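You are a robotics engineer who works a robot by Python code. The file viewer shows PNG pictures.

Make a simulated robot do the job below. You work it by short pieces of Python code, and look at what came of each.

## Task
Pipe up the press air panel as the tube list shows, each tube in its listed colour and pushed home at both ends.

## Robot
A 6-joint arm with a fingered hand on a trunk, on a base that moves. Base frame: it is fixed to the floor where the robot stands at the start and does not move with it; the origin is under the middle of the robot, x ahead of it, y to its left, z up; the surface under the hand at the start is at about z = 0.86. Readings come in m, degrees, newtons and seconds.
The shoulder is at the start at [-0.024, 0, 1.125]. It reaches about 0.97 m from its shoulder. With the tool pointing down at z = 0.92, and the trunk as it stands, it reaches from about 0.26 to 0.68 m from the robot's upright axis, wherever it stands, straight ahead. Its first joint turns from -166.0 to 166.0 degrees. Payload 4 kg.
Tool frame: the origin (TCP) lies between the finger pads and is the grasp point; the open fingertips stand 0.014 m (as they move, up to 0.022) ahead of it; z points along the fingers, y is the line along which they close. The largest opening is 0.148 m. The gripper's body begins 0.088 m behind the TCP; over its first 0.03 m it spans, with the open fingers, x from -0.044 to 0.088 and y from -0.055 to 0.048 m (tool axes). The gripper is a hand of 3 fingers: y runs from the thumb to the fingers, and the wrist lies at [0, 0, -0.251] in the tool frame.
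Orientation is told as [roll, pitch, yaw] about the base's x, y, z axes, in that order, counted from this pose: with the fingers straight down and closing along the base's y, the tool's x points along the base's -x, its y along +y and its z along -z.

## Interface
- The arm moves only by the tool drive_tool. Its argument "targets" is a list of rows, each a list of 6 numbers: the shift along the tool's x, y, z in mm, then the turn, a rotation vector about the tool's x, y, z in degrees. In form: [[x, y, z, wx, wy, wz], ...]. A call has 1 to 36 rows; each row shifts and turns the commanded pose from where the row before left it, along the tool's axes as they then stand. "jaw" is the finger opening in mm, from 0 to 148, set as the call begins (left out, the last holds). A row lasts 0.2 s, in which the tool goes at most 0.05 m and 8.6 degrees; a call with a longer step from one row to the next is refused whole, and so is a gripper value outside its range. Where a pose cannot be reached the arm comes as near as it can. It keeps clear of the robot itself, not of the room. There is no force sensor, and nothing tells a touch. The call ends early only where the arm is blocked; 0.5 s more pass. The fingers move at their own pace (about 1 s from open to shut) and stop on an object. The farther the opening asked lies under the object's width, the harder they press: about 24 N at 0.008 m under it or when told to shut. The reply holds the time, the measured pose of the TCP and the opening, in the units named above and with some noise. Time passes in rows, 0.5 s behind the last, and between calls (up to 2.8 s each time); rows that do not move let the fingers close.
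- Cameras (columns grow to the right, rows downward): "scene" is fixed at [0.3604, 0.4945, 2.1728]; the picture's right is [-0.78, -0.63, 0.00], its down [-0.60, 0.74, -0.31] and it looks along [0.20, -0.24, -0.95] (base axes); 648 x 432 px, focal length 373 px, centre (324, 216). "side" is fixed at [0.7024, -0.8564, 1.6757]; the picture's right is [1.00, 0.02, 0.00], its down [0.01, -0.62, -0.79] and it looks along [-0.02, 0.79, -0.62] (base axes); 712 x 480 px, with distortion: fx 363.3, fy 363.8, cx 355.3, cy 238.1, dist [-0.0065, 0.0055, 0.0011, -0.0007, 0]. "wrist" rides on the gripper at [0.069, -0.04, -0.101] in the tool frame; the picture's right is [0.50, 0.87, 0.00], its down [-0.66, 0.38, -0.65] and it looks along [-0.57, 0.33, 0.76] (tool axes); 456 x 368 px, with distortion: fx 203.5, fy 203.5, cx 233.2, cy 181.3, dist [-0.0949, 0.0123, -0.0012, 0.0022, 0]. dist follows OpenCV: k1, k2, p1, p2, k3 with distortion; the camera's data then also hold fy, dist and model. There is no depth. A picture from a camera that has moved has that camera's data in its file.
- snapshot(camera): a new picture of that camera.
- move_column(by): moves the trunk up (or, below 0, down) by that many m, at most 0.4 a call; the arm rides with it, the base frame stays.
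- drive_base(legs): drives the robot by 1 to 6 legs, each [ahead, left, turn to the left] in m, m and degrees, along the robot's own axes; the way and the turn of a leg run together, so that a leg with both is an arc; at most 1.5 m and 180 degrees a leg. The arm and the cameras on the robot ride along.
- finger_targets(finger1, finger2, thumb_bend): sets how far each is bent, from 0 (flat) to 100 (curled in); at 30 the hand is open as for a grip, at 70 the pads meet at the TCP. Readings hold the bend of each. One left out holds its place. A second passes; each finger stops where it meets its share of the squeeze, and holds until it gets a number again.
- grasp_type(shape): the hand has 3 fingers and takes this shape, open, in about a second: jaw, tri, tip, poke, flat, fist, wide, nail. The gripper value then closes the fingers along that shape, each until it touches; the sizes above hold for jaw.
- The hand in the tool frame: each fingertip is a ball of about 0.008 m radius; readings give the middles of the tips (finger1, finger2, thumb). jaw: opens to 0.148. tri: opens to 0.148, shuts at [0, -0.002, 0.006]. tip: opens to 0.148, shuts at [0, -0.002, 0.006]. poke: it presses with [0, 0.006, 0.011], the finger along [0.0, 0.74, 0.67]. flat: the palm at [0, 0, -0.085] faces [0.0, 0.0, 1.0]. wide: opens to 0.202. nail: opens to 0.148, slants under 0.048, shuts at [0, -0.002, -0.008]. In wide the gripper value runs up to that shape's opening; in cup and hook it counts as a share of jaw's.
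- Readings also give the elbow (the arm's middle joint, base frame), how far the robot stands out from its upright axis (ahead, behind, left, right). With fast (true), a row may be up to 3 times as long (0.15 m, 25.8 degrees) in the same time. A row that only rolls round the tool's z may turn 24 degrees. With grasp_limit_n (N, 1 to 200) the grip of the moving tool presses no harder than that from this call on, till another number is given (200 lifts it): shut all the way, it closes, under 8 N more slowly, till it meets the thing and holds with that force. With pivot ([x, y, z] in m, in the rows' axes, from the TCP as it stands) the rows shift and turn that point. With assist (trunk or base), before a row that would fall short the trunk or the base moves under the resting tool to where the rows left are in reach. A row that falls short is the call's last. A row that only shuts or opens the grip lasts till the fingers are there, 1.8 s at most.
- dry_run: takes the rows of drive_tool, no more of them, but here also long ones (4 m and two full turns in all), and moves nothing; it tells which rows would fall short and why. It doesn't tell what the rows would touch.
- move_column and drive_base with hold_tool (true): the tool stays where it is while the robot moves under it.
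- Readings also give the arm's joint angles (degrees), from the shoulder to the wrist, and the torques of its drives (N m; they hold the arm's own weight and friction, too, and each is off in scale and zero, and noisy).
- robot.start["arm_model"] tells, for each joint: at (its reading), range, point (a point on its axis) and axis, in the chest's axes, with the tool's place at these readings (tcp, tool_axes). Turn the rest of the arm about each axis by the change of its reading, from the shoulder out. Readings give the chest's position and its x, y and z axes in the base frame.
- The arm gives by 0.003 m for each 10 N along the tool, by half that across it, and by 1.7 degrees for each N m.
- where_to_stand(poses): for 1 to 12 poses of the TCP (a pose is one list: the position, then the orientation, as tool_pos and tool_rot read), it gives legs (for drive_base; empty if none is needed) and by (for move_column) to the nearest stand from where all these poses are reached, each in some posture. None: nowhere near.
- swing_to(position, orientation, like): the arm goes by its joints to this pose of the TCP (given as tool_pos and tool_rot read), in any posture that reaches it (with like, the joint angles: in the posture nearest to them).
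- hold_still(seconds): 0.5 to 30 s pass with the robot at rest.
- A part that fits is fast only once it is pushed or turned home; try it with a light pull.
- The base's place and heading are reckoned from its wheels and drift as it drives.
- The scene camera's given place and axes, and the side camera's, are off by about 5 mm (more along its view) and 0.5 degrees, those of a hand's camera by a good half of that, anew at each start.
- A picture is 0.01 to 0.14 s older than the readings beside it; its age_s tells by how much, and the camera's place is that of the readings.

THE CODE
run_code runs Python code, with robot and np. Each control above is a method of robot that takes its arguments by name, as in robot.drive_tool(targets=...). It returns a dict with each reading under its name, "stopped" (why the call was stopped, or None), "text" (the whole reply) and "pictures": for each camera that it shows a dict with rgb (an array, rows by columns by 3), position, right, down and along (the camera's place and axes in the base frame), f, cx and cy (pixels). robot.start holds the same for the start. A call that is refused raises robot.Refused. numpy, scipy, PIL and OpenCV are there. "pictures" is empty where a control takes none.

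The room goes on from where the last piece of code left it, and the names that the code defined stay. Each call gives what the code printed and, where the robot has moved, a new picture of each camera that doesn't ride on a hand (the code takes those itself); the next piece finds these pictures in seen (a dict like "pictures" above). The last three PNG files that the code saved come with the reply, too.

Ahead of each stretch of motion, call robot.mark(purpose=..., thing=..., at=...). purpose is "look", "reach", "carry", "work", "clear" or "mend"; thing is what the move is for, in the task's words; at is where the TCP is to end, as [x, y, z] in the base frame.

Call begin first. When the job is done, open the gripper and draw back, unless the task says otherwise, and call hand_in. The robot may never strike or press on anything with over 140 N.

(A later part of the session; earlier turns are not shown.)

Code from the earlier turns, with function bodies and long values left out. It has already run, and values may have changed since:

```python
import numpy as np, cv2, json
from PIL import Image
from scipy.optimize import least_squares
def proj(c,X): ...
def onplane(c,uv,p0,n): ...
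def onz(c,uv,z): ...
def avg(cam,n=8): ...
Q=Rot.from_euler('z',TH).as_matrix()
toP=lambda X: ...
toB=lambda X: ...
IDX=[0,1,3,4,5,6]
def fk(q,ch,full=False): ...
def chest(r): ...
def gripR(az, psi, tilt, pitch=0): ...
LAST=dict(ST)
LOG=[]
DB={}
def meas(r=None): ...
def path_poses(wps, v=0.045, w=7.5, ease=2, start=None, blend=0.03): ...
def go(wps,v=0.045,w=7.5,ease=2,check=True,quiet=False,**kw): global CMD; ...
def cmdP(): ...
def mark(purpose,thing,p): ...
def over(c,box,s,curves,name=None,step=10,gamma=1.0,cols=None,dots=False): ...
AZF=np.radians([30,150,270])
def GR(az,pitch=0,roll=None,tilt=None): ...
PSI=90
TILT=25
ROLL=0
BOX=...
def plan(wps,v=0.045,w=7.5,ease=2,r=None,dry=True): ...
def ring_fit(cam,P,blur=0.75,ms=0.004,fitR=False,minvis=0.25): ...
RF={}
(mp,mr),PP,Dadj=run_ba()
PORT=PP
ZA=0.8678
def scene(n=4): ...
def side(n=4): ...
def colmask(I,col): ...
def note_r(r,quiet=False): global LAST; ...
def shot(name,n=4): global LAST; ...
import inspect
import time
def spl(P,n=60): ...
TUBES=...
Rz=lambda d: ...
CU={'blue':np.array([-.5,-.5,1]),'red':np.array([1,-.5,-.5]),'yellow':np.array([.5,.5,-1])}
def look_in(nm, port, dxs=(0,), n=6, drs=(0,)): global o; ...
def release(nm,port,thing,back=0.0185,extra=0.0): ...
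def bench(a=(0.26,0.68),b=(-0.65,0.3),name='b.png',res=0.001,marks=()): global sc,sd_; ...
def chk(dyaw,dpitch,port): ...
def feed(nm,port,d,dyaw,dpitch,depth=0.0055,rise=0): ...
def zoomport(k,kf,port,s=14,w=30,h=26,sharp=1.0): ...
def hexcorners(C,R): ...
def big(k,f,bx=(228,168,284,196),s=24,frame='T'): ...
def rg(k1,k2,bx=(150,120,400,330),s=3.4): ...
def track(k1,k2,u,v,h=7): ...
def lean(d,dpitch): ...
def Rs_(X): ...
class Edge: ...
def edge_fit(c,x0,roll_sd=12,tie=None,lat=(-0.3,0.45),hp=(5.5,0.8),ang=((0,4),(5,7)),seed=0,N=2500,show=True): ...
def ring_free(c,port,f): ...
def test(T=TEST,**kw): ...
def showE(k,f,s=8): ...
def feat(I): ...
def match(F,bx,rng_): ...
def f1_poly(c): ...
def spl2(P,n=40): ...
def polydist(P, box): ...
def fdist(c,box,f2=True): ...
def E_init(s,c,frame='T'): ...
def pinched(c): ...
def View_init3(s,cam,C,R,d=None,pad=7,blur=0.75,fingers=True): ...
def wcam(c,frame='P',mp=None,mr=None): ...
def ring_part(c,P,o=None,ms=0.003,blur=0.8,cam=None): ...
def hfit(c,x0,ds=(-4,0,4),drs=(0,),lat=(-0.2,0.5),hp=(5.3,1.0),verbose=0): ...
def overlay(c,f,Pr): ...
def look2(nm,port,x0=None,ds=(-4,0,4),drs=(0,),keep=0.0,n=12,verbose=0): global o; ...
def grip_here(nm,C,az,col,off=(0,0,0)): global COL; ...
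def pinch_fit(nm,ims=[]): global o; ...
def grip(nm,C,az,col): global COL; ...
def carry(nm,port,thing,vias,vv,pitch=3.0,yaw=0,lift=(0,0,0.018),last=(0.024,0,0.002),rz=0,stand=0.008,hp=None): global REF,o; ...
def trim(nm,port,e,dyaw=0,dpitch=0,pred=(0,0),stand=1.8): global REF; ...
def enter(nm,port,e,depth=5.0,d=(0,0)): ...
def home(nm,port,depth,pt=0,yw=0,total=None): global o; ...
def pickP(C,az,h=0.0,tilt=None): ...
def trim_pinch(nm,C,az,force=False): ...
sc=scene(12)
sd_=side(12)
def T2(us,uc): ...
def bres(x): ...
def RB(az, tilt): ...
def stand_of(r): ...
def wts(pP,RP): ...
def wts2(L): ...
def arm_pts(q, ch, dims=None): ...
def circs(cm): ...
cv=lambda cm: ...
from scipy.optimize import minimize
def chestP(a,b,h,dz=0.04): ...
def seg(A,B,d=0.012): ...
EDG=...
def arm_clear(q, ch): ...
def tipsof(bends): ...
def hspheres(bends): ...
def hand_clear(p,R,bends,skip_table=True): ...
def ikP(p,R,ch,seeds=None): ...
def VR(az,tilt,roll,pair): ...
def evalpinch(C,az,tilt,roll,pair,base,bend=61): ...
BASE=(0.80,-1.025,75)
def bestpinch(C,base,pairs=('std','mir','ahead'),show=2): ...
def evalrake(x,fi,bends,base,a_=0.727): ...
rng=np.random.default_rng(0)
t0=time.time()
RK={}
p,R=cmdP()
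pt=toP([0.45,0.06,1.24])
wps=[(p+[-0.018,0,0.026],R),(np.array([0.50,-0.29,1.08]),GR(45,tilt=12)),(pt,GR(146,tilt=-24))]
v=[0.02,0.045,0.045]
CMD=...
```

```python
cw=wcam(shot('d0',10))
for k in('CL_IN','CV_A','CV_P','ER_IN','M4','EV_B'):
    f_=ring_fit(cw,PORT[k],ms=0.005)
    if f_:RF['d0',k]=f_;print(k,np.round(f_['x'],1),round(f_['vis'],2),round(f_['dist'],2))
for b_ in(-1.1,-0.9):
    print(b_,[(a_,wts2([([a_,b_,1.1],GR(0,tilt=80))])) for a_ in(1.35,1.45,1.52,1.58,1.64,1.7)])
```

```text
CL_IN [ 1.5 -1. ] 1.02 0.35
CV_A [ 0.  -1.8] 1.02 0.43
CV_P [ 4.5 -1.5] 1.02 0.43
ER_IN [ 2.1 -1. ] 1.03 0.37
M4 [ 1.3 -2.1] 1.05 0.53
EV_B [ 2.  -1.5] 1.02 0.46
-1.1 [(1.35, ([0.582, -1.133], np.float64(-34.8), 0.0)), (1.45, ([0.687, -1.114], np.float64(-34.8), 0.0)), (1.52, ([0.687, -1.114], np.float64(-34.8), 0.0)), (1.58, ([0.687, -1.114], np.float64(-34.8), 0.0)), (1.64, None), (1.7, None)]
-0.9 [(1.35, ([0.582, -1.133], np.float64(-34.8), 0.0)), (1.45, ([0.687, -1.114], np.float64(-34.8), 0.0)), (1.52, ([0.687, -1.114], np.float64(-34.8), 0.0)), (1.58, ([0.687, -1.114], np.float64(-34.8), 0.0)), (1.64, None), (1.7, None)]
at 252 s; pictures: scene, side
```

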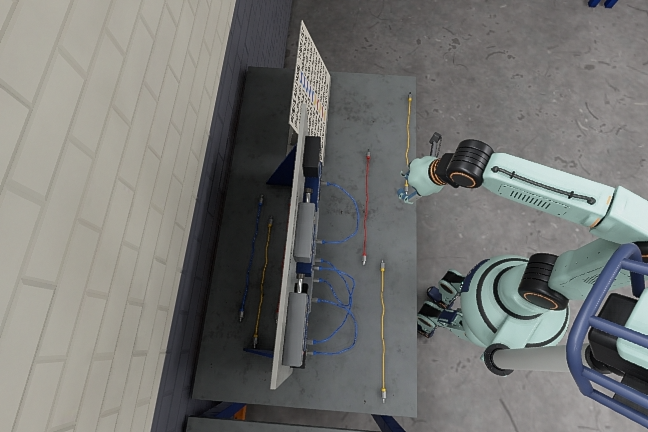

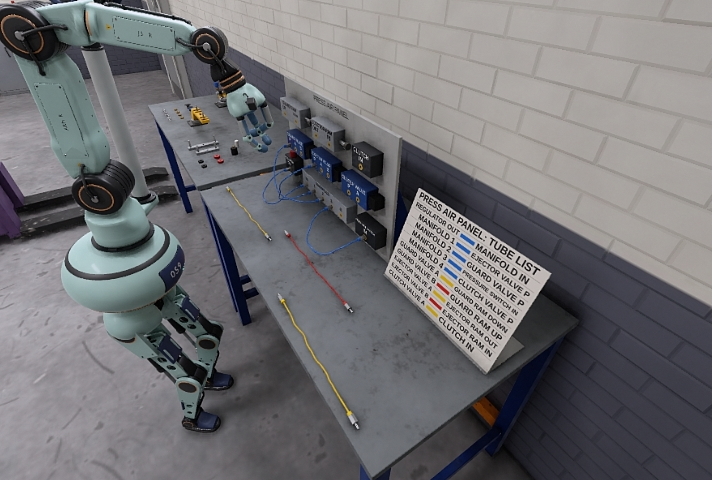

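```python
Q0=Q.copy();TO=np.zeros(3)
toP=lambda X:(np.array(X)-TO)@Q
toB=lambda X:np.array(X)@Q.T+TO
def errP():
    p,R=meas();return (p-CMD[0])@Q
def note_r(r,quiet=False):
    global LAST
    LAST={k:v for k,v in r.items() if k!='pictures'};LAST['cmd']=[CMD[0].copy(),CMD[1].copy()];LOG.append(LAST)
    p,R=meas()
    if not quiet:print('t',r['time'],'stop',r['stopped'],'P',toP(p),'err',np.round(errP()*1e3,1),'q',r['joint angles'])
    return r
def force_est(r1,r0):
    _,_,pts,axs=fk(r1['joint angles'],chest(r1),True);x=meas(r1)[0]
    J=np.cross(axs,x-pts);dt=(np.array(r1['joint torques'])-r0['joint torques'])[IDX];w=1/np.array([.5,.7,.5,.15,.15,.1])
    return np.linalg.lstsq(J*w[:,None],dt*w,rcond=None)[0]@Q
def baseP(r=None):
    x,y,h=(r or LAST)['robot x, y, heading'];p=toP([x,y,0]);return np.array([p[0],p[1],h-np.degrees(np.arctan2(Q[1,0],Q[0,0]))])
def legs_to(pts,start=None):
    cur=baseP() if start is None else np.array(start,float);out=[]
    for a_,b_,h in pts:
        t=h-cur[2];d=Rz(-(cur[2]+t/2))@[a_-cur[0],b_-cur[1],0]/np.sinc(np.radians(t)/2/np.pi);out.append([round(float(d[0]),4),round(float(d[1]),4),round(float(t),2)]);cur=np.array([a_,b_,h])
    return out
def drive(pts,**kw):
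    global CMD
    lg=legs_to(pts);t0=LAST['time'];r=robot.drive_base(legs=lg,**kw);CMD=list(meas(r));note_r(r,True);print(lg,'dt',round(r['time']-t0,1),'stopped',r['stopped'],'base',np.round(baseP(),3));return r
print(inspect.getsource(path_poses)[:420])
print(baseP(),legs_to([(-0.03,-0.90,-10),(0.70,-1.28,72)]))
r=drive([(-0.03,-0.90,-10),(0.70,-1.28,72)]);print(r['text'])
c=shot('d1',8);Image.fromarray(cv2.resize(c['rgb'],None,fx=2.5,fy=2.5,interpolation=cv2.INTER_CUBIC)).save('a.png')
```

```text
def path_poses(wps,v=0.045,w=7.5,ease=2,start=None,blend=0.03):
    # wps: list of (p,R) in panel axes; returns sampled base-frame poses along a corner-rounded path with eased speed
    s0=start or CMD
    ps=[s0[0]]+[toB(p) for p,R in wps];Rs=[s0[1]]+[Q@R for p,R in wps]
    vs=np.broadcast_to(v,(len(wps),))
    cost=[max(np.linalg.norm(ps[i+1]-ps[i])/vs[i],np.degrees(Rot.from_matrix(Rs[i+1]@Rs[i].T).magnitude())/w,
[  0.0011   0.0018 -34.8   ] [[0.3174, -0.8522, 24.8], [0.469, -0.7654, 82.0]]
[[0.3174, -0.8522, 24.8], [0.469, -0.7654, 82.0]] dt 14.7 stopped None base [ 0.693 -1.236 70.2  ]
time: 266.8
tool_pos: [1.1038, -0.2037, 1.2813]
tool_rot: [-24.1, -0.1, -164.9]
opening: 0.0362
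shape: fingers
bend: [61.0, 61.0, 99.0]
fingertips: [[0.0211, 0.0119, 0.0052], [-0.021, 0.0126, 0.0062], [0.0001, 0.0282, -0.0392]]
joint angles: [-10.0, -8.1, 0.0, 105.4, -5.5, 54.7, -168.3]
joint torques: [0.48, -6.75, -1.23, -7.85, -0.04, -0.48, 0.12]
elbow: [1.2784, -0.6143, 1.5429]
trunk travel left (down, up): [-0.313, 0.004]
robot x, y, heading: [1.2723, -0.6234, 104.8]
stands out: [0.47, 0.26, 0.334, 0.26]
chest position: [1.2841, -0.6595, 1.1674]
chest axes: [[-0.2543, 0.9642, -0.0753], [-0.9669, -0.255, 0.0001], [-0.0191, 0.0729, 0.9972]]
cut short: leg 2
at 267 s; pictures: scene, side, a.png
```

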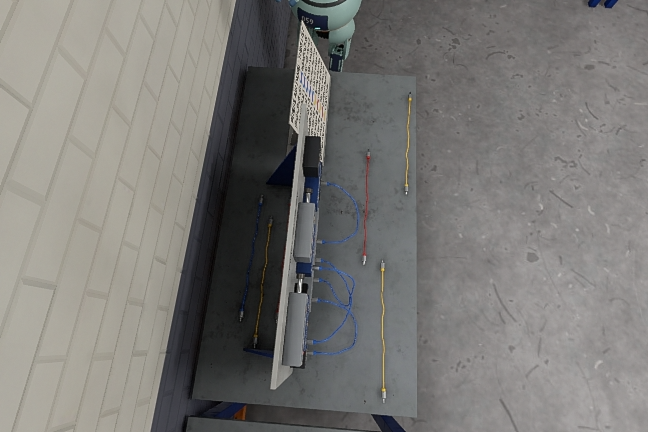

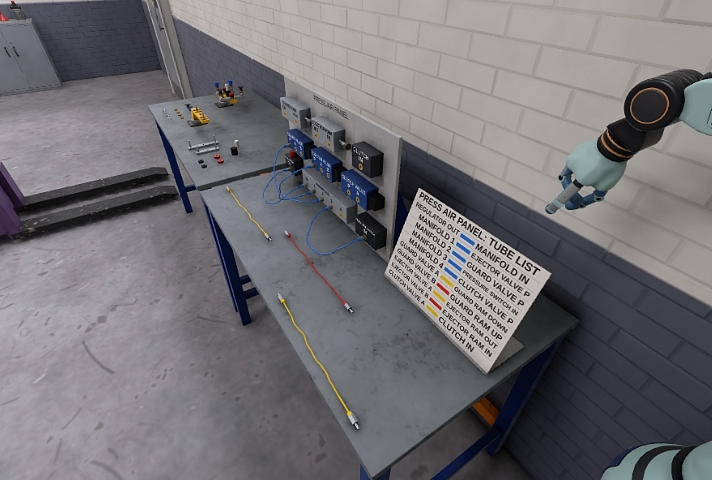

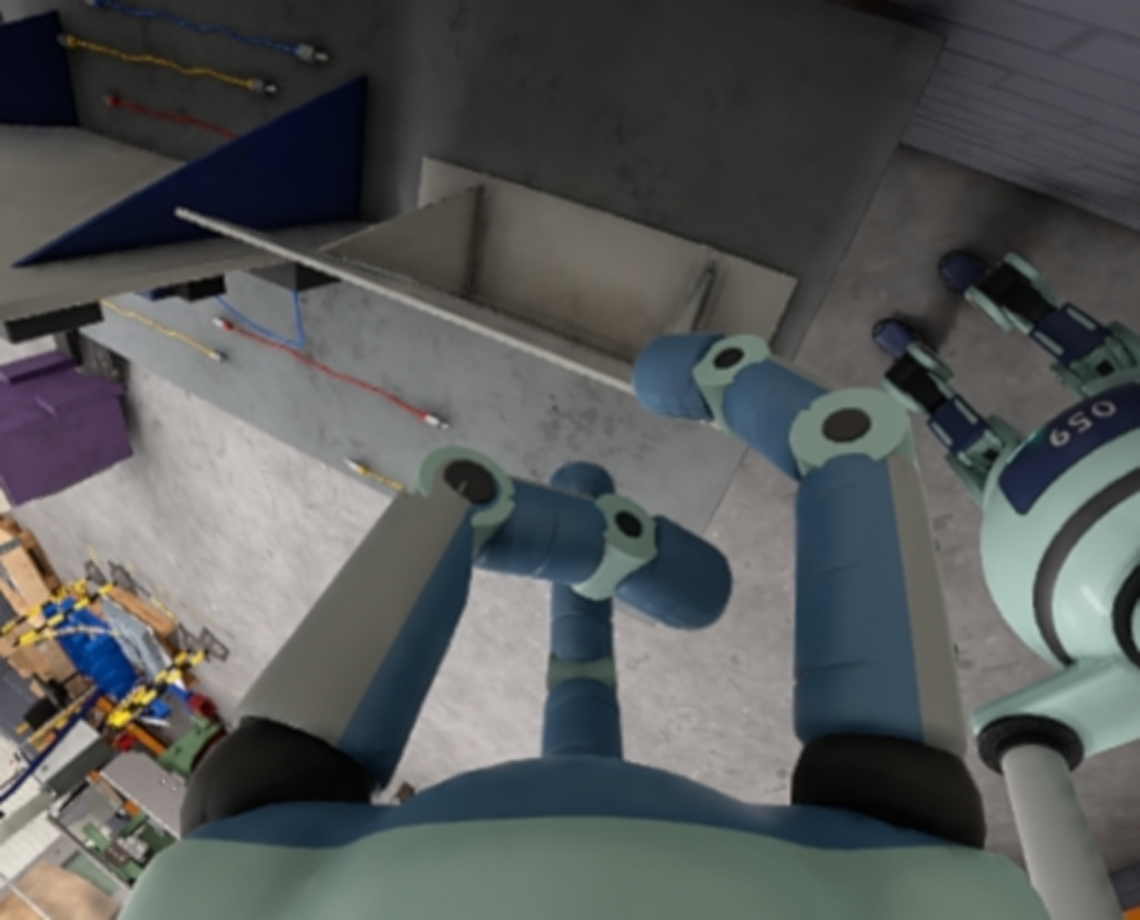

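```python
sc=scene(12);sd_=side(12)
def collar(cm,guess,col,rad=0.014):
    m=colmask(cm['rgb'],col).astype(np.float32);ch_=np.maximum(cm['rgb'].astype(np.float32)@CU[col],0);u=proj(cm,np.array([[guess[0],guess[1],ZA]]))[0];r_=rad*cm['f']/np.linalg.norm(cm['position']-[guess[0],guess[1],ZA])
    B=cv2.GaussianBlur(ch_,(0,0),max(0.8,r_*0.25));B=cv2.resize(B,None,fx=4,fy=4,interpolation=cv2.INTER_CUBIC);yy,xx=np.mgrid[:B.shape[0],:B.shape[1]];B[np.hypot((xx+.5)/4-.5-u[0],(yy+.5)/4-.5-u[1])>r_]=0
    j,i=np.unravel_index(B.argmax(),B.shape);return np.array([(i+.5)/4-.5,(j+.5)/4-.5])
LM={'B5R':((0.853,-0.254),'blue',(301,52)),'Y3R':((0.807,-0.175),'yellow',(254,85)),'Y3L':((0.807,0.209),'yellow',(70,41)),'R1R':((0.462,-0.485),'red',(424,415)),'R1L':((0.461,-0.098),'red',(226,324)),'Y2R':((0.393,-0.049),'yellow',(214,352)),'Y1L':((0.313,-0.380),'yellow',(366,469))}
obs=[(np.r_[g,ZA],(np.array(u)+.5)/2.5-.5) for g,col,u in LM.values()]
obs+=[(np.array([0.843,-0.343,0.861]),(np.array([367,76])+.5)/2.5-.5),(np.array([0.786,-0.861,0.862]),(np.array([797,279])+.5)/2.5-.5)]
def reloc(c,obs,apply=True):
    global Q,TO
    cw=wcam(c);bp=np.r_[baseP(c['r'])[:2],0]
    def cam(x):
        t=dict(cw);D=Rz(x[2]);t['position']=bp+D@(cw['position']-bp)+[x[0]*1e-3,x[1]*1e-3,0]
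        for k in('right','down','along'):t[k]=D@cw[k]
        return t
    X=np.array([o_[0] for o_ in obs]);U=np.array([o_[1] for o_ in obs])
    s=least_squares(lambda x:(proj(cam(x),X)-U).ravel(),np.zeros(3),loss='soft_l1',f_scale=0.7);x=s.x
    print('shift mm, deg',np.round(x,2),'+-',np.round(np.sqrt(np.diag(np.linalg.inv(s.jac.T@s.jac)))*max(0.2,np.std(s.fun)),2),'res',np.round(s.fun.reshape(-1,2),1).tolist())
    if apply:
        b0=toB(bp);Q=Q@Rz(-x[2]);TO=b0-Q@(bp+[x[0]*1e-3,x[1]*1e-3,0])
    return x
reloc(DB['d1'],obs);print(baseP())
cw=wcam(DB['d1']);px=lambda *u:(np.array(u,float)+.5)/2.5-.5
print('bench corner',onz(cw,px(945,38),0.861),'bench end',onz(cw,px(825,300),0.861),'sign foot',onz(cw,px(424,157),0.863),'wall/floor',onz(cw,px(905,143),0),onz(cw,px(1135,232),0))
print('gusset top',onplane(cw,px(14,266),np.array([0,-.346,0]),np.array([0,1.,0])),'sign top left',onplane(cw,px(179,212),np.array([0,-.44,0]),np.array([0,1.,0])),'R2',onz(cw,px(113,101),ZA),onz(cw,px(232,133),0.863))
for b_ in(-1.3,-1.0):
    print(b_,[(a_,wts2([([a_,b_,1.15],GR(0,tilt=80))])) for a_ in(1.55,1.6,1.64,1.68,1.72,1.76)])
print([(b_,wts2([([0.85,b_,0.95],GR(90,tilt=70)),([0.75,-1.5,1.0],GR(0,tilt=10))])) for b_ in(-0.24,-0.17,-0.12,-0.08,-0.04)])
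```

```text
shift mm, deg [18.89 -5.46  3.13] +- [3.29 3.27 0.19] res [[-1.2, -0.1], [-1.4, -0.4], [0.5, -0.5], [0.9, 0.6], [0.7, 0.1], [-0.8, 0.2], [-0.8, 0.3], [-2.2, 0.2], [2.1, 0.2]]
[ 0.7122 -1.2411 73.3314]
bench corner [ 0.9922 -0.883   0.861 ] bench end [ 0.7759 -0.8884  0.861 ] sign foot [ 0.7806 -0.439   0.863 ] wall/floor [ 1.0165 -1.0053  0.    ] [ 1.0143 -1.5208  0.    ]
gusset top [ 0.6878 -0.346   1.2165] sign top left [ 0.7407 -0.44    1.1458] R2 [0.7402 0.1238 0.8678] [ 0.7433 -0.1316  0.863 ]
-1.3 [(1.55, ([0.734, -1.169], np.float64(70.2), 0.0)), (1.6, ([0.734, -1.169], np.float64(70.2), 0.0)), (1.64, ([0.734, -1.169], np.float64(70.2), 0.0)), (1.68, None), (1.72, None), (1.76, None)]
-1.0 [(1.55, ([0.734, -1.169], np.float64(70.2), 0.0)), (1.6, ([0.734, -1.169], np.float64(70.2), 0.0)), (1.64, ([0.734, -1.169], np.float64(70.2), 0.0)), (1.68, None), (1.72, None), (1.76, None)]
[(-0.24, ([0.683, -1.076], np.float64(70.2), 0.0)), (-0.17, None), (-0.12, None), (-0.08, None), (-0.04, None)]
at 267 s; pictures: scene, side
```

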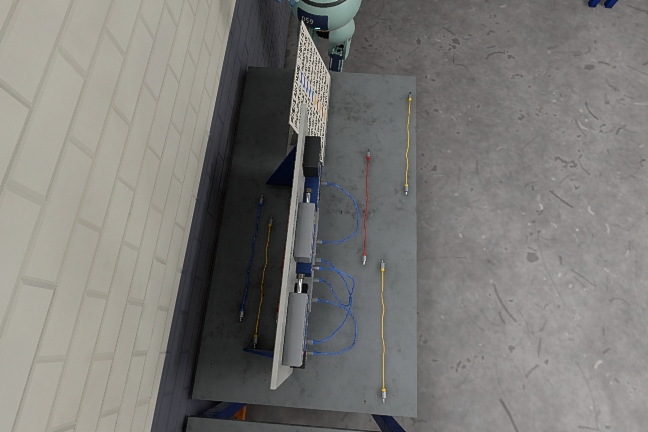

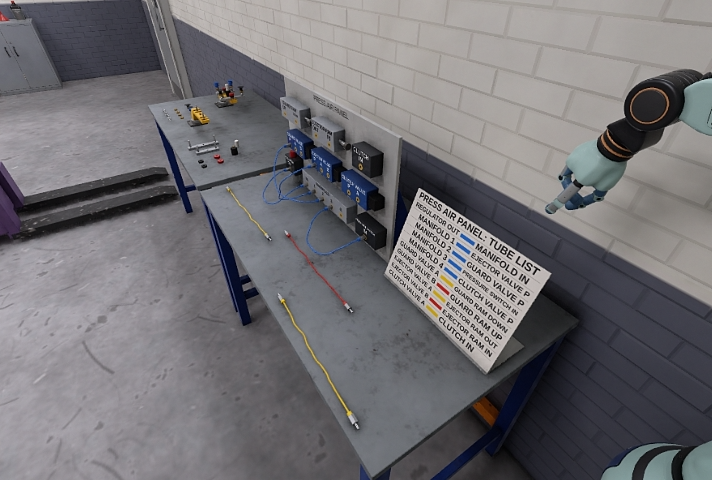

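```python
import inspect
from PIL import Image
s=robot.snapshot(camera='scene')['pictures']['scene'];Image.fromarray(s['rgb']).resize((1296,864),Image.LANCZOS).save('a.png')
s=robot.snapshot(camera='side')['pictures']['side'];Image.fromarray(s['rgb']).resize((1424,960),Image.LANCZOS).save('b.png')
s=robot.snapshot(camera='wrist')['pictures']['wrist'];Image.fromarray(s['rgb']).resize((1368,1104),Image.LANCZOS).save('c.png')
print({k:v for k,v in LAST.items() if k not in('text',)})
print(robot.start['arm_model'])
```

```text
{'stopped': None, 'time': 266.8, 'tool_pos': [np.float64(1.1031394921930455), np.float64(-0.20352547421417405), np.float64(1.2806420964094873)], 'tool_rot': [np.float64(-24.098937054645248), np.float64(-0.12744963851766872), np.float64(-164.8733119378264)], 'opening': 0.0362, 'shape': 'fingers', 'bend': [61.0, 61.0, 99.0], 'fingertips': [[0.0211, 0.0119, 0.0052], [-0.021, 0.0126, 0.0062], [0.0001, 0.0282, -0.0392]], 'joint angles': [-10.0, -8.1, 0.0, 105.4, -5.5, 54.7, -168.3], 'joint torques': [0.48, -6.75, -1.23, -7.85, -0.04, -0.48, 0.12], 'elbow': [1.2784, -0.6143, 1.5429], 'trunk travel left (down, up)': [-0.313, 0.004], 'robot x, y, heading': [1.2723, -0.6234, 104.8], 'stands out': [0.47, 0.26, 0.334, 0.26], 'chest position': [1.2841, -0.6595, 1.1674], 'chest axes': [[-0.2543, 0.9642, -0.0753], [-0.9669, -0.255, 0.0001], [-0.0191, 0.0729, 0.9972]], 'cut short': 'leg 2', 'cmd': [array([ 1.1038, -0.2037,  1.2813]), array([[ 0.9655,  0.2371, -0.1079],
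       [ 0.2605, -0.8815,  0.3938],
       [-0.0017, -0.4083, -0.9128]])], 'raw': ([1.1038, -0.2037, 1.2813], [-24.1, -0.1, -164.9])}
{'at': [-58.36, 5.85, 0.0, 69.22, -6.63, 100.8, -33.08], 'range': [[-164.0, 164.0], [-84.0, 118.0], [0.0, 0.0], [2.0, 147.0], [-164.0, 164.0], [-115.0, 115.0], [-172.0, 172.0]], 'point': [[0.03, 0.0, -0.1675], [0.03, 0.0, 0.0], [0.036, 0.0097, 0.1117], [0.0698, 0.0647, 0.3686], [0.1208, 0.1473, 0.4338], [0.2399, 0.3406, 0.4944], [0.2492, 0.3407, 0.425]], 'axis': [[0.0, 0.0, -1.0], [-0.8514, 0.5245, 0.0], [0.0, 0.0, 0.0], [-0.8514, 0.5245, 0.0], [0.5068, 0.8226, 0.2577], [-0.8301, 0.5464, -0.1115], [0.1334, 0.0004, -0.9911]], 'slides': [False, False, False, False, False, False, False], 'tcp': [0.2733, 0.3407, 0.2459], 'tool_axes': [[-0.9911, 0.0007, -0.1334], [0.0006, 1.0, 0.0005], [0.1334, 0.0004, -0.9911]]}
at 267 s; pictures: a.png, b.png, c.png
```

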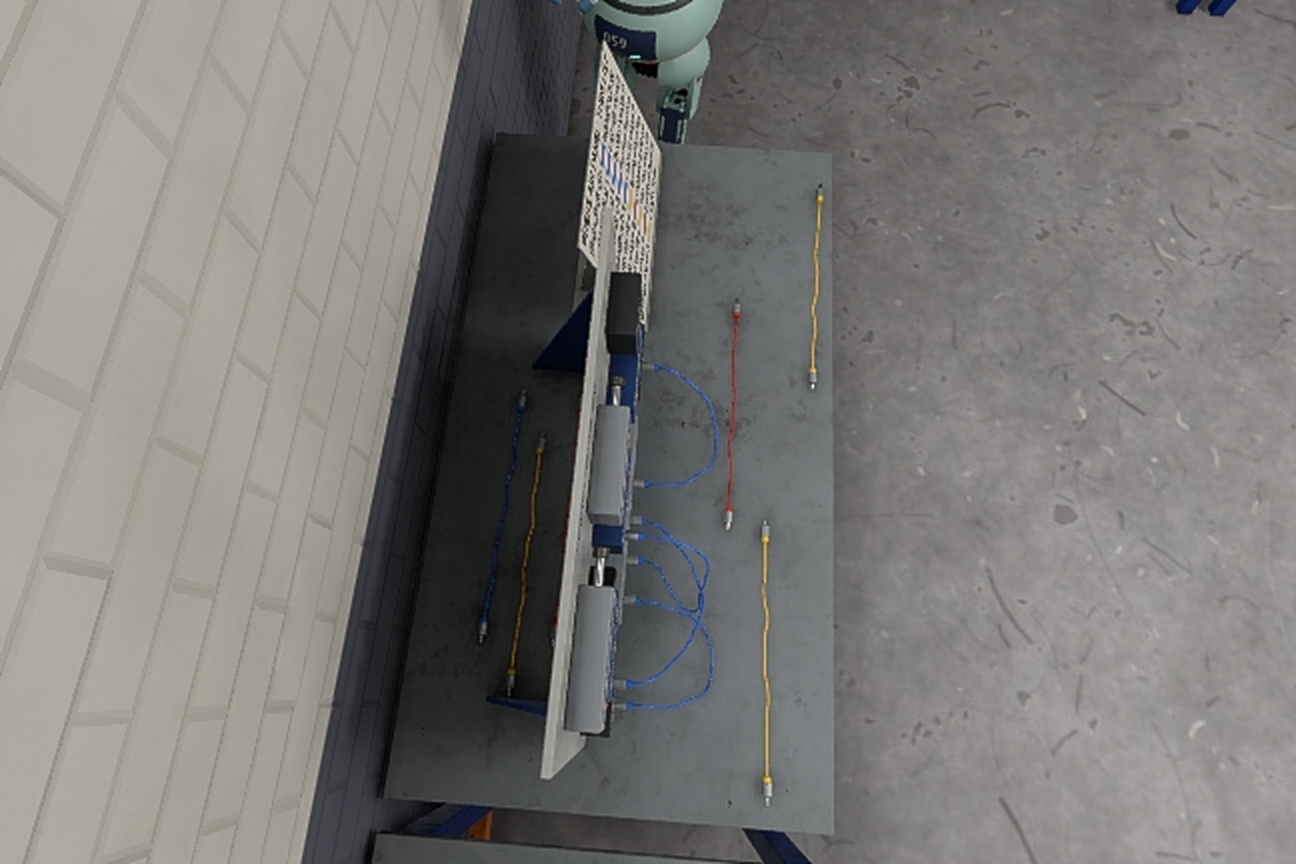

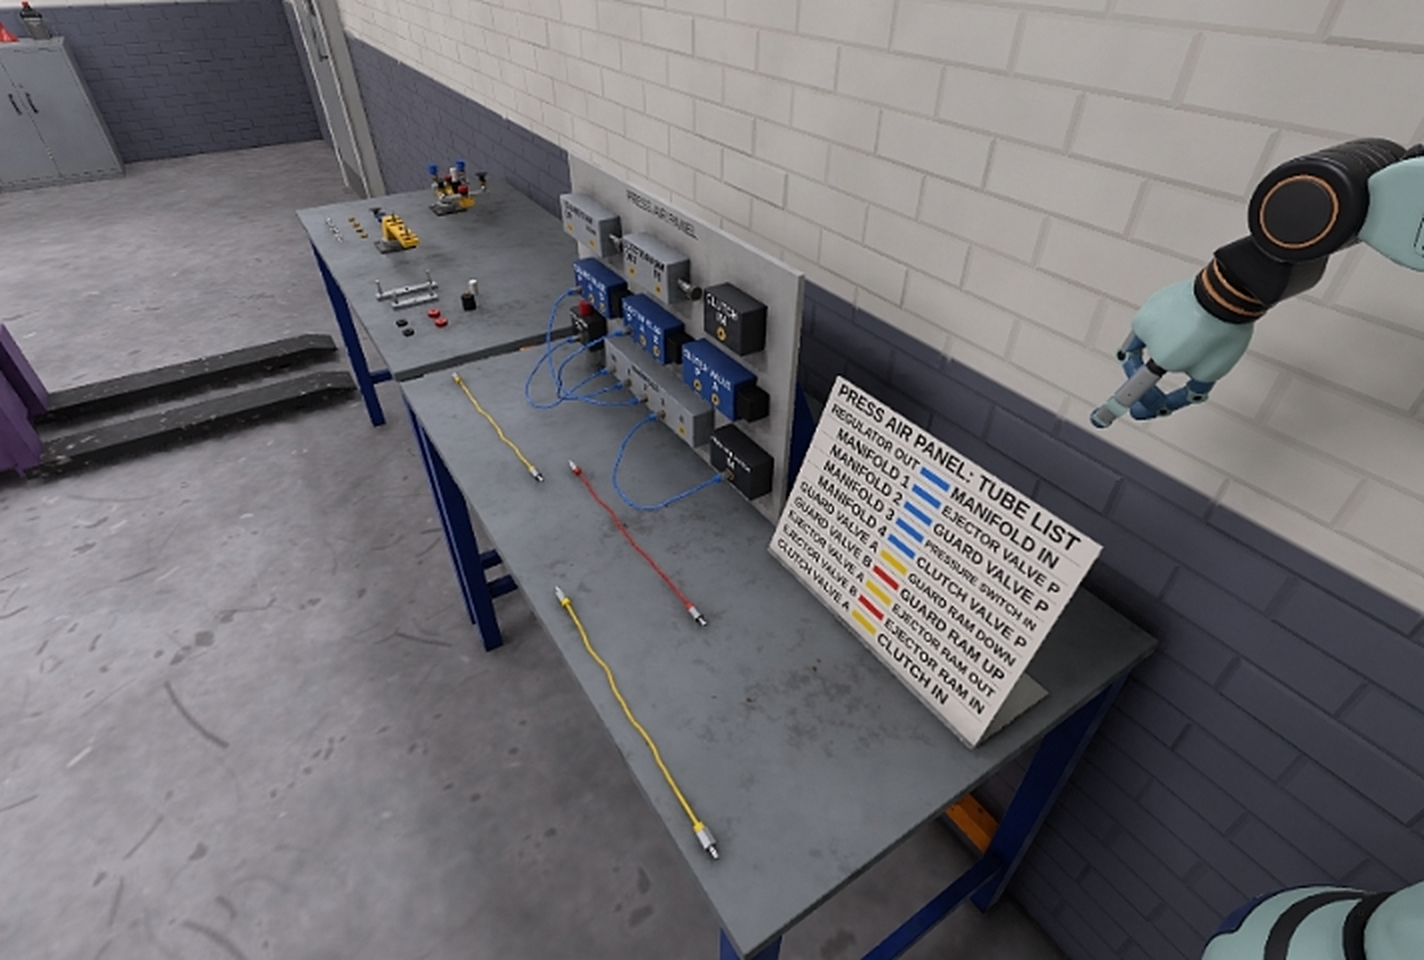

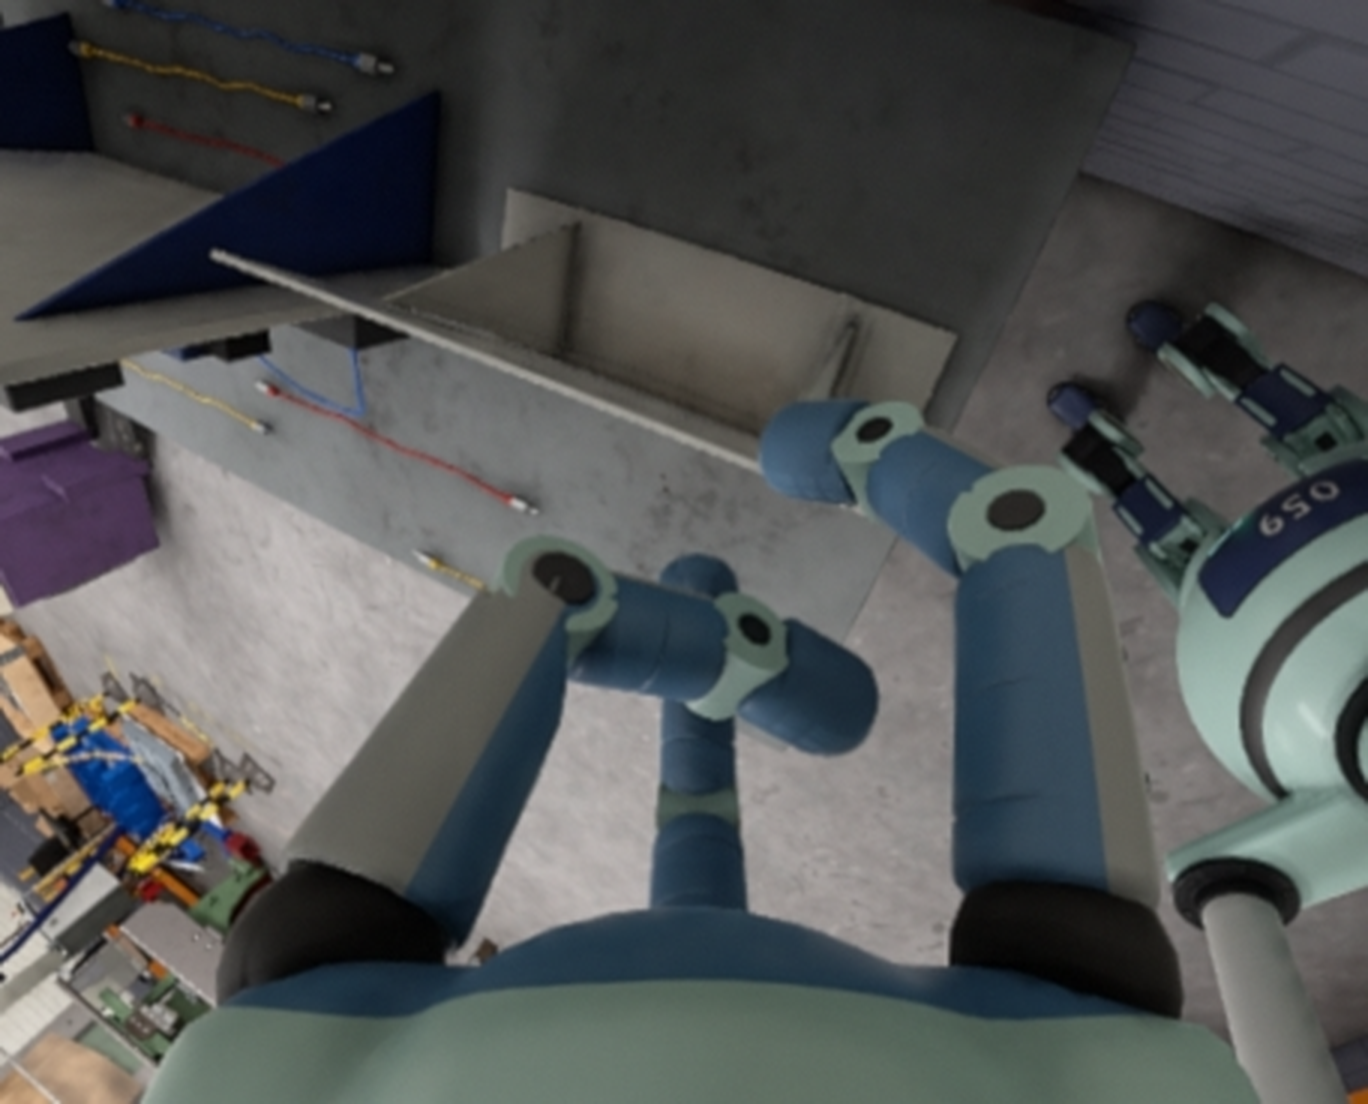

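```python
print(AZF,PSI,TILT,ROLL)
GH=1.217
u=np.linspace(0,1,45)[:,None]
EDG['gus']=np.vstack([np.array([.69,b_,GH])*(1-u)+np.array([.843,b_,.861])*u for b_ in(-.348,-.338)])
BOX['wall']=(1.01,1.2,-3,3,0,3);BOX['table']=(0.27,0.99,-0.885,0.41,0.8,0.8608)
x,y,h=LAST['robot x, y, heading'];c0,A0=chest(LAST);Rh=Rz(h)
CH1=(Rh.T@(c0-np.array([x,y,0])),Rh.T@A0);print(CH1)
def chestP(a,b,h,dz=0.04):
    Rh=Rz(h);return np.array([a,b,0])+Rh@CH1[0],Rh@CH1[1]
print(chestP(*baseP()),toP(c0))
print(EDG['sign'][[0,-1]],EDG['sign'].shape)
```

```text
[0.5236 2.618  4.7124] 90 25 0
(array([-0.0379, -0.0022,  1.1674]), array([[ 0.9972,  0.0004,  0.0753],
       [-0.0004,  1.    , -0.0001],
       [-0.0753,  0.0001,  0.9972]]))
(array([ 0.7034, -1.278 ,  1.1674]), array([[ 0.2864, -0.9579,  0.0217],
       [ 0.9551,  0.2873,  0.0721],
       [-0.0753,  0.0001,  0.9972]])) [ 0.7034 -1.278   1.1674]
[[ 0.742 -0.866  1.147]
 [ 0.632 -0.436  0.87 ]] (89, 3)
at 267 s; pictures: none, as the robot has not moved
```

```python
import time
t0=time.time()
for base in[(0.745,-1.04,75),(0.70,-1.03,70)]:
    print('base',base)
    for nm,C in(('B5',(0.853,-0.266,ZA)),('Y3',(0.807,-0.187,ZA))):
        print(nm);bestpinch(C,base,pairs=('std',),show=3)
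print(time.time()-t0)
```

```text
base (0.745, -1.04, 75)
B5
std 20 100 44 -7 {'up-sign': 24, 'hand-gusR': 20, 'fing-gusR': 21} [ -0.  63.   0.  69.  81.  22. -94.]
std 20 110 36 0 {'up-sign': 20, 'hand-gusR': 26, 'fing-gusR': 23} [ -1.  65.   0.  60.  46.  27. -72.]
std 18 110 44 0 {'up-sign': 24, 'wr-wall': 24, 'hand-gusR': 27, 'fing-gusR': 18} [   1.   64.    0.   67.   75.   25. -101.]
Y3
std 5 -70 -52 7 {'up-sign': 5, 'hand-gusR': 29, 'reach': 11} [ -3.  80.   0.  34.  63.  33. 104.]
std 0 -70 -52 0 {'up-sign': 0, 'hand-gusR': 23, 'reach': 22} [-4. 77.  0. 41. 68. 26. 93.]
std -3 -80 -52 7 {'up-sign': -3, 'hand-gusR': 15, 'reach': 29} [-5. 75.  0. 46. 74. 20. 99.]
base (0.7, -1.03, 70)
B5
std 16 100 44 -7 {'up-sign': 16, 'hand-gusR': 20, 'fing-gusR': 21} [ -1.  64.   0.  68.  77.  25. -94.]
std 15 110 36 7 {'up-sign': 19, 'hand-gusR': 15, 'fing-gusR': 16} [ -3.  63.   0.  64.  48.  21. -80.]
std 15 100 52 -7 {'up-sign': 15, 'hand-gusR': 19, 'fing-gusR': 15, 'hand-table': 27} [  -0.   64.    0.   73.  105.   28. -121.]
Y3
std -7 -90 -52 7 {'up-sign': -7, 'fore-sign': 10, 'wr-gus': 25, 'hand-gusR': -3} [-9. 72.  0. 53. 89. 13. 90.]
std -7 -80 -52 -7 {'up-sign': -6, 'fore-sign': 7, 'fore-gus': 30, 'wr-gus': 22, 'hand-gusR': -7} [-9. 71.  0. 53. 91. 12. 70.]
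std -8 100 44 7 {'up-sign': -8, 'fore-sign': 5, 'fore-gus': 19, 'wr-gus': -2, 'hand-gusR': -4, 'hand-table': 27} [-10.  72.   0.  49.  38.  14. -57.]
38.308958768844604
at 267 s; pictures: none, as the robot has not moved
```

```python
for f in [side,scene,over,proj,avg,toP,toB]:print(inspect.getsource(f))
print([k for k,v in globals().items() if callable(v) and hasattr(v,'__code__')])
c=avg('side',6)
im=Image.fromarray(np.clip((c['rgb'][300:480,400:640]/255.)**0.6*255,0,255).astype(np.uint8)).resize((1440,1080),Image.BICUBIC);im.save('a.png')
```

```text
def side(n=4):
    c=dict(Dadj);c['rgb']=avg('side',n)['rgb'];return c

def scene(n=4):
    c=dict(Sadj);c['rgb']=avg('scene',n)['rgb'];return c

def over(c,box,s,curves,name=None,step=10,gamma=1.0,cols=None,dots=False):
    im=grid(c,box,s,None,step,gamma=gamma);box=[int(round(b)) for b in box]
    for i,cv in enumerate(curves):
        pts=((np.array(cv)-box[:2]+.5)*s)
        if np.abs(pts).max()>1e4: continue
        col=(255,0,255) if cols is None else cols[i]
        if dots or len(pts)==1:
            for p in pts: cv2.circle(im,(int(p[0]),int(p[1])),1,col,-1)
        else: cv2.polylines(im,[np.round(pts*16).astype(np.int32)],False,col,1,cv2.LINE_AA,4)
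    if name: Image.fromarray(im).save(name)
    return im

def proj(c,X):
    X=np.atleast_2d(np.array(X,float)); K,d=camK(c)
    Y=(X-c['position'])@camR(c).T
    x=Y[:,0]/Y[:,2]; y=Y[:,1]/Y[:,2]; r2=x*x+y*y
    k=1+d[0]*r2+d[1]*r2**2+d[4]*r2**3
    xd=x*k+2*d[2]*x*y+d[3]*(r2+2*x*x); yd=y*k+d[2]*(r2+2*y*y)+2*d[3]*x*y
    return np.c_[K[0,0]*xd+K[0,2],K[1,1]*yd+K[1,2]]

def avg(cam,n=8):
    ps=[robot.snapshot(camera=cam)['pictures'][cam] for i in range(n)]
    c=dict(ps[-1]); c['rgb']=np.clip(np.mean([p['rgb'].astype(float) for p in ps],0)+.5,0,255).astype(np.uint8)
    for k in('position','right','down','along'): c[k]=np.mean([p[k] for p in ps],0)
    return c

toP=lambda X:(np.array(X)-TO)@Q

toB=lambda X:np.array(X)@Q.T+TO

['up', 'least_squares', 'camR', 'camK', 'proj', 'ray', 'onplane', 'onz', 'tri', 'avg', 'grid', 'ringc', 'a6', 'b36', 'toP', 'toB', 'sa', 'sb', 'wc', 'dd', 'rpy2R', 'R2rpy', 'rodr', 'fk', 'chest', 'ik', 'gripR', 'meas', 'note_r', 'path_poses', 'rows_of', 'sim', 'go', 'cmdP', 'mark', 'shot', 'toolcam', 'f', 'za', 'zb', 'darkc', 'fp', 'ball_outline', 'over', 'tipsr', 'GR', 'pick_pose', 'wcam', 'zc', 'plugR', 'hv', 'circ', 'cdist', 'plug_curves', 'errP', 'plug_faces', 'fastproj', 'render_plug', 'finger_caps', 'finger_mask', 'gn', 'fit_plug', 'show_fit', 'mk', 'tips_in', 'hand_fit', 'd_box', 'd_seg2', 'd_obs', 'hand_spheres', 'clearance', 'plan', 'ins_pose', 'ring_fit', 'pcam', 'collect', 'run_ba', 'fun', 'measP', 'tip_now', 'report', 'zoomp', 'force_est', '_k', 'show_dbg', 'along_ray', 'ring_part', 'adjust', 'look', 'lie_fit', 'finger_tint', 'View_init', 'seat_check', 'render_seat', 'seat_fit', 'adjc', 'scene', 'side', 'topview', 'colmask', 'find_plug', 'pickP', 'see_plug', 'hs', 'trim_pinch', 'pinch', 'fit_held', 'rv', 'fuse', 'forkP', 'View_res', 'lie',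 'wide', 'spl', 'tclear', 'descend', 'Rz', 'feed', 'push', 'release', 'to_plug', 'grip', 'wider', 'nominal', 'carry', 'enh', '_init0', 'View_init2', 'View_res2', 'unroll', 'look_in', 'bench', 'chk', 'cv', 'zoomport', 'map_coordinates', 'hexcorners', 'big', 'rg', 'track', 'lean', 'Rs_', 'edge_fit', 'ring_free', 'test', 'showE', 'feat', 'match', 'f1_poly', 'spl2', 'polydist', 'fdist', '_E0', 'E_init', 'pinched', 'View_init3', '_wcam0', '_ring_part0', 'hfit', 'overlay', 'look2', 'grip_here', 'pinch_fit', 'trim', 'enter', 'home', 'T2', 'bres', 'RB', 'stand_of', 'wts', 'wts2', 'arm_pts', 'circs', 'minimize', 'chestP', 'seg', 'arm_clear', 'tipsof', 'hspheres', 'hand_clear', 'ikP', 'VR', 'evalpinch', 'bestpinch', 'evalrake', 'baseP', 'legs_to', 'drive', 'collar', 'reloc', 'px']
at 267 s; pictures: a.png
```

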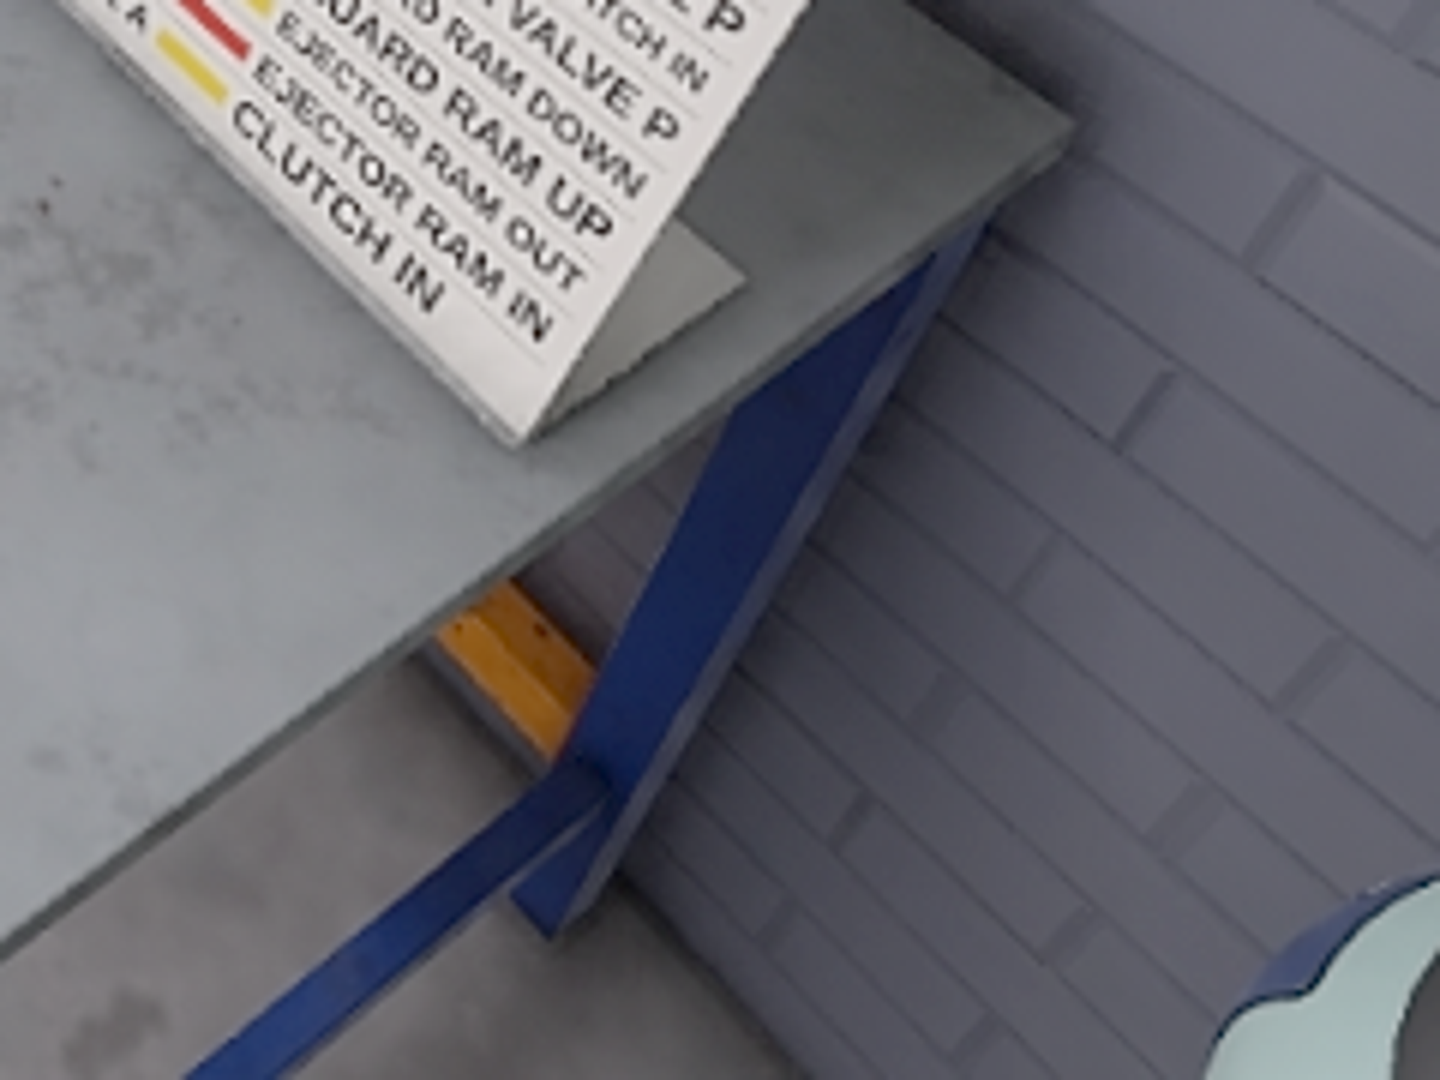

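```python
print(Dadj['position'])
def S2(u,v):return (400+(u+.5)/6-.5,300+(v+.5)/6-.5)
for u,v,z in[(551,941,0),(511,895,0),(600,895,0),(1078,122,0.8608),(620,870,0),(810,1078,0)]:print((u,v),np.round(onz(Dadj,S2(u,v),z),3))
# probe: ring of poses at near full reach round a wished stand
def probe(a_,b_,h,rad=0.70,angs=(-100,-50,0,50,100,150,-150)):
    L=[]
    ch=chestP(a_,b_,h);sh=ch[0]+ch[1]@[0.03,0,0]
    for an in angs:
        d=Rz(h+an)@[1,0,0];w=sh+d*rad+[0,0,0.0];R=Rz(h+an)@gripR(0,PSI,40);L.append((w+0.251*R[:,2],R))
    return wts2(L)
for a_,b_ in[(0.6,-1.3),(0.70,-1.1),(0.74,-1.1),(0.78,-1.1),(0.80,-1.05),(0.74,-1.03),(0.70,-1.02),(0.68,-1.0)]:
    print((a_,b_),probe(a_,b_,75),probe(a_,b_,75,0.67))
```

```text
[ 0.095  -1.1039  1.671 ]
(551, 941) [ 0.935 -0.881  0.   ]
(511, 895) [ 0.935 -0.845  0.   ]
(600, 895) [ 0.989 -0.879  0.   ]
(1078, 122) [ 0.992 -0.89   0.861]
(620, 870) [ 1.015 -0.876  0.   ]
(810, 1078) [ 1.016 -1.033  0.   ]
(0.6, -1.3) None None
(0.7, -1.1) None None
(0.74, -1.1) None None
(0.78, -1.1) None None
(0.8, -1.05) None None
(0.74, -1.03) None None
(0.7, -1.02) None None
(0.68, -1.0) None None
at 267 s; pictures: scene, side
```

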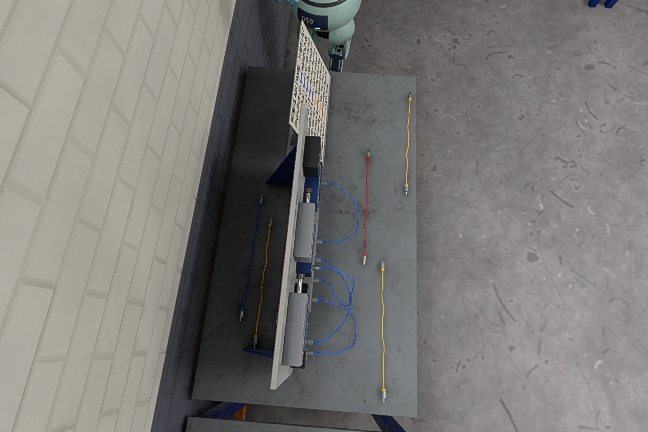

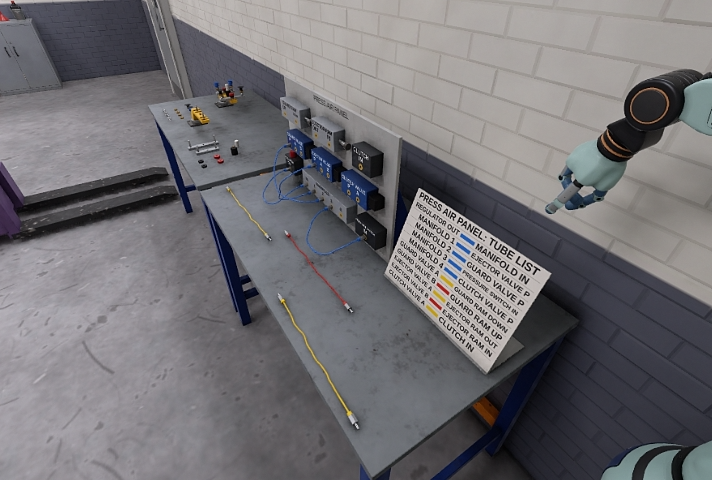

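```python
def probe(a_,b_,h,rad=0.70,angs=(0,),up=0.2):
    L=[]
    ch=chestP(a_,b_,h);sh=ch[0]+ch[1]@[0.03,0,0]
    for an in angs:
        d=Rz(an)@[1,0,0];w=sh+d*np.sqrt(rad**2-up**2)+[0,0,up];R=Rz(an)@gripR(0,PSI,40);L.append((w+0.251*R[:,2],R))
    return wts2(L)
for angs in[(90,),(90,0),(90,45),(60,),(90,-30,200)]:
  print(angs)
  for a_,b_ in[(0.6,-1.3),(0.70,-1.1),(0.76,-1.1),(0.80,-1.05),(0.74,-1.03),(0.70,-1.02),(0.68,-0.97)]:
    print('  ',(a_,b_),probe(a_,b_,75,0.72,angs),probe(a_,b_,75,0.68,angs))
```

```text
(90,)
   (0.6, -1.3) ([0.662, -1.148], np.float64(70.2), 0.0) ([0.734, -1.169], np.float64(70.2), 0.0)
   (0.7, -1.1) ([0.612, -1.054], np.float64(70.2), 0.0) ([0.612, -1.054], np.float64(70.2), 0.0)
   (0.76, -1.1) ([0.238, -0.473], np.float64(40.2), -0.2) ([0.612, -1.054], np.float64(70.2), 0.0)
   (0.8, -1.05) None None
   (0.74, -1.03) ([0.094, -0.43], np.float64(70.2), 0.0) ([0.094, -0.43], np.float64(70.2), 0.0)
   (0.7, -1.02) ([0.094, -0.43], np.float64(70.2), 0.0) ([0.094, -0.43], np.float64(70.2), 0.0)
   (0.68, -0.97) ([0.094, -0.43], np.float64(70.2), 0.0) ([0.094, -0.43], np.float64(70.2), 0.0)
(90, 0)
   (0.6, -1.3) ([0.734, -1.169], np.float64(70.2), 0.0) ([0.734, -1.169], np.float64(70.2), 0.0)
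   (0.7, -1.1) None None
   (0.76, -1.1) None None
   (0.8, -1.05) None None
   (0.74, -1.03) None None
   (0.7, -1.02) None None
   (0.68, -0.97) None None
(90, 45)
   (0.6, -1.3) ([0.662, -1.148], np.float64(70.2), 0.0) ([0.734, -1.169], np.float64(70.2), 0.0)
   (0.7, -1.1) None ([0.683, -1.076], np.float64(70.2), 0.0)
   (0.76, -1.1) None None
   (0.8, -1.05) None None
   (0.74, -1.03) None None
   (0.7, -1.02) None None
   (0.68, -0.97) None None
(60,)
   (0.6, -1.3) ([0.734, -1.169], np.float64(70.2), 0.0) ([0.712, -1.241], np.float64(70.2), 0.0)
   (0.7, -1.1) None ([0.683, -1.076], np.float64(70.2), 0.0)
   (0.76, -1.1) None None
   (0.8, -1.05) None None
   (0.74, -1.03) None None
   (0.7, -1.02) None None
   (0.68, -0.97) None None
(90, -30, 200)
   (0.6, -1.3) None None
   (0.7, -1.1) None None
   (0.76, -1.1) None None
   (0.8, -1.05) None None
   (0.74, -1.03) None None
   (0.7, -1.02) None None
   (0.68, -0.97) None None
at 267 s; pictures: scene, side
```

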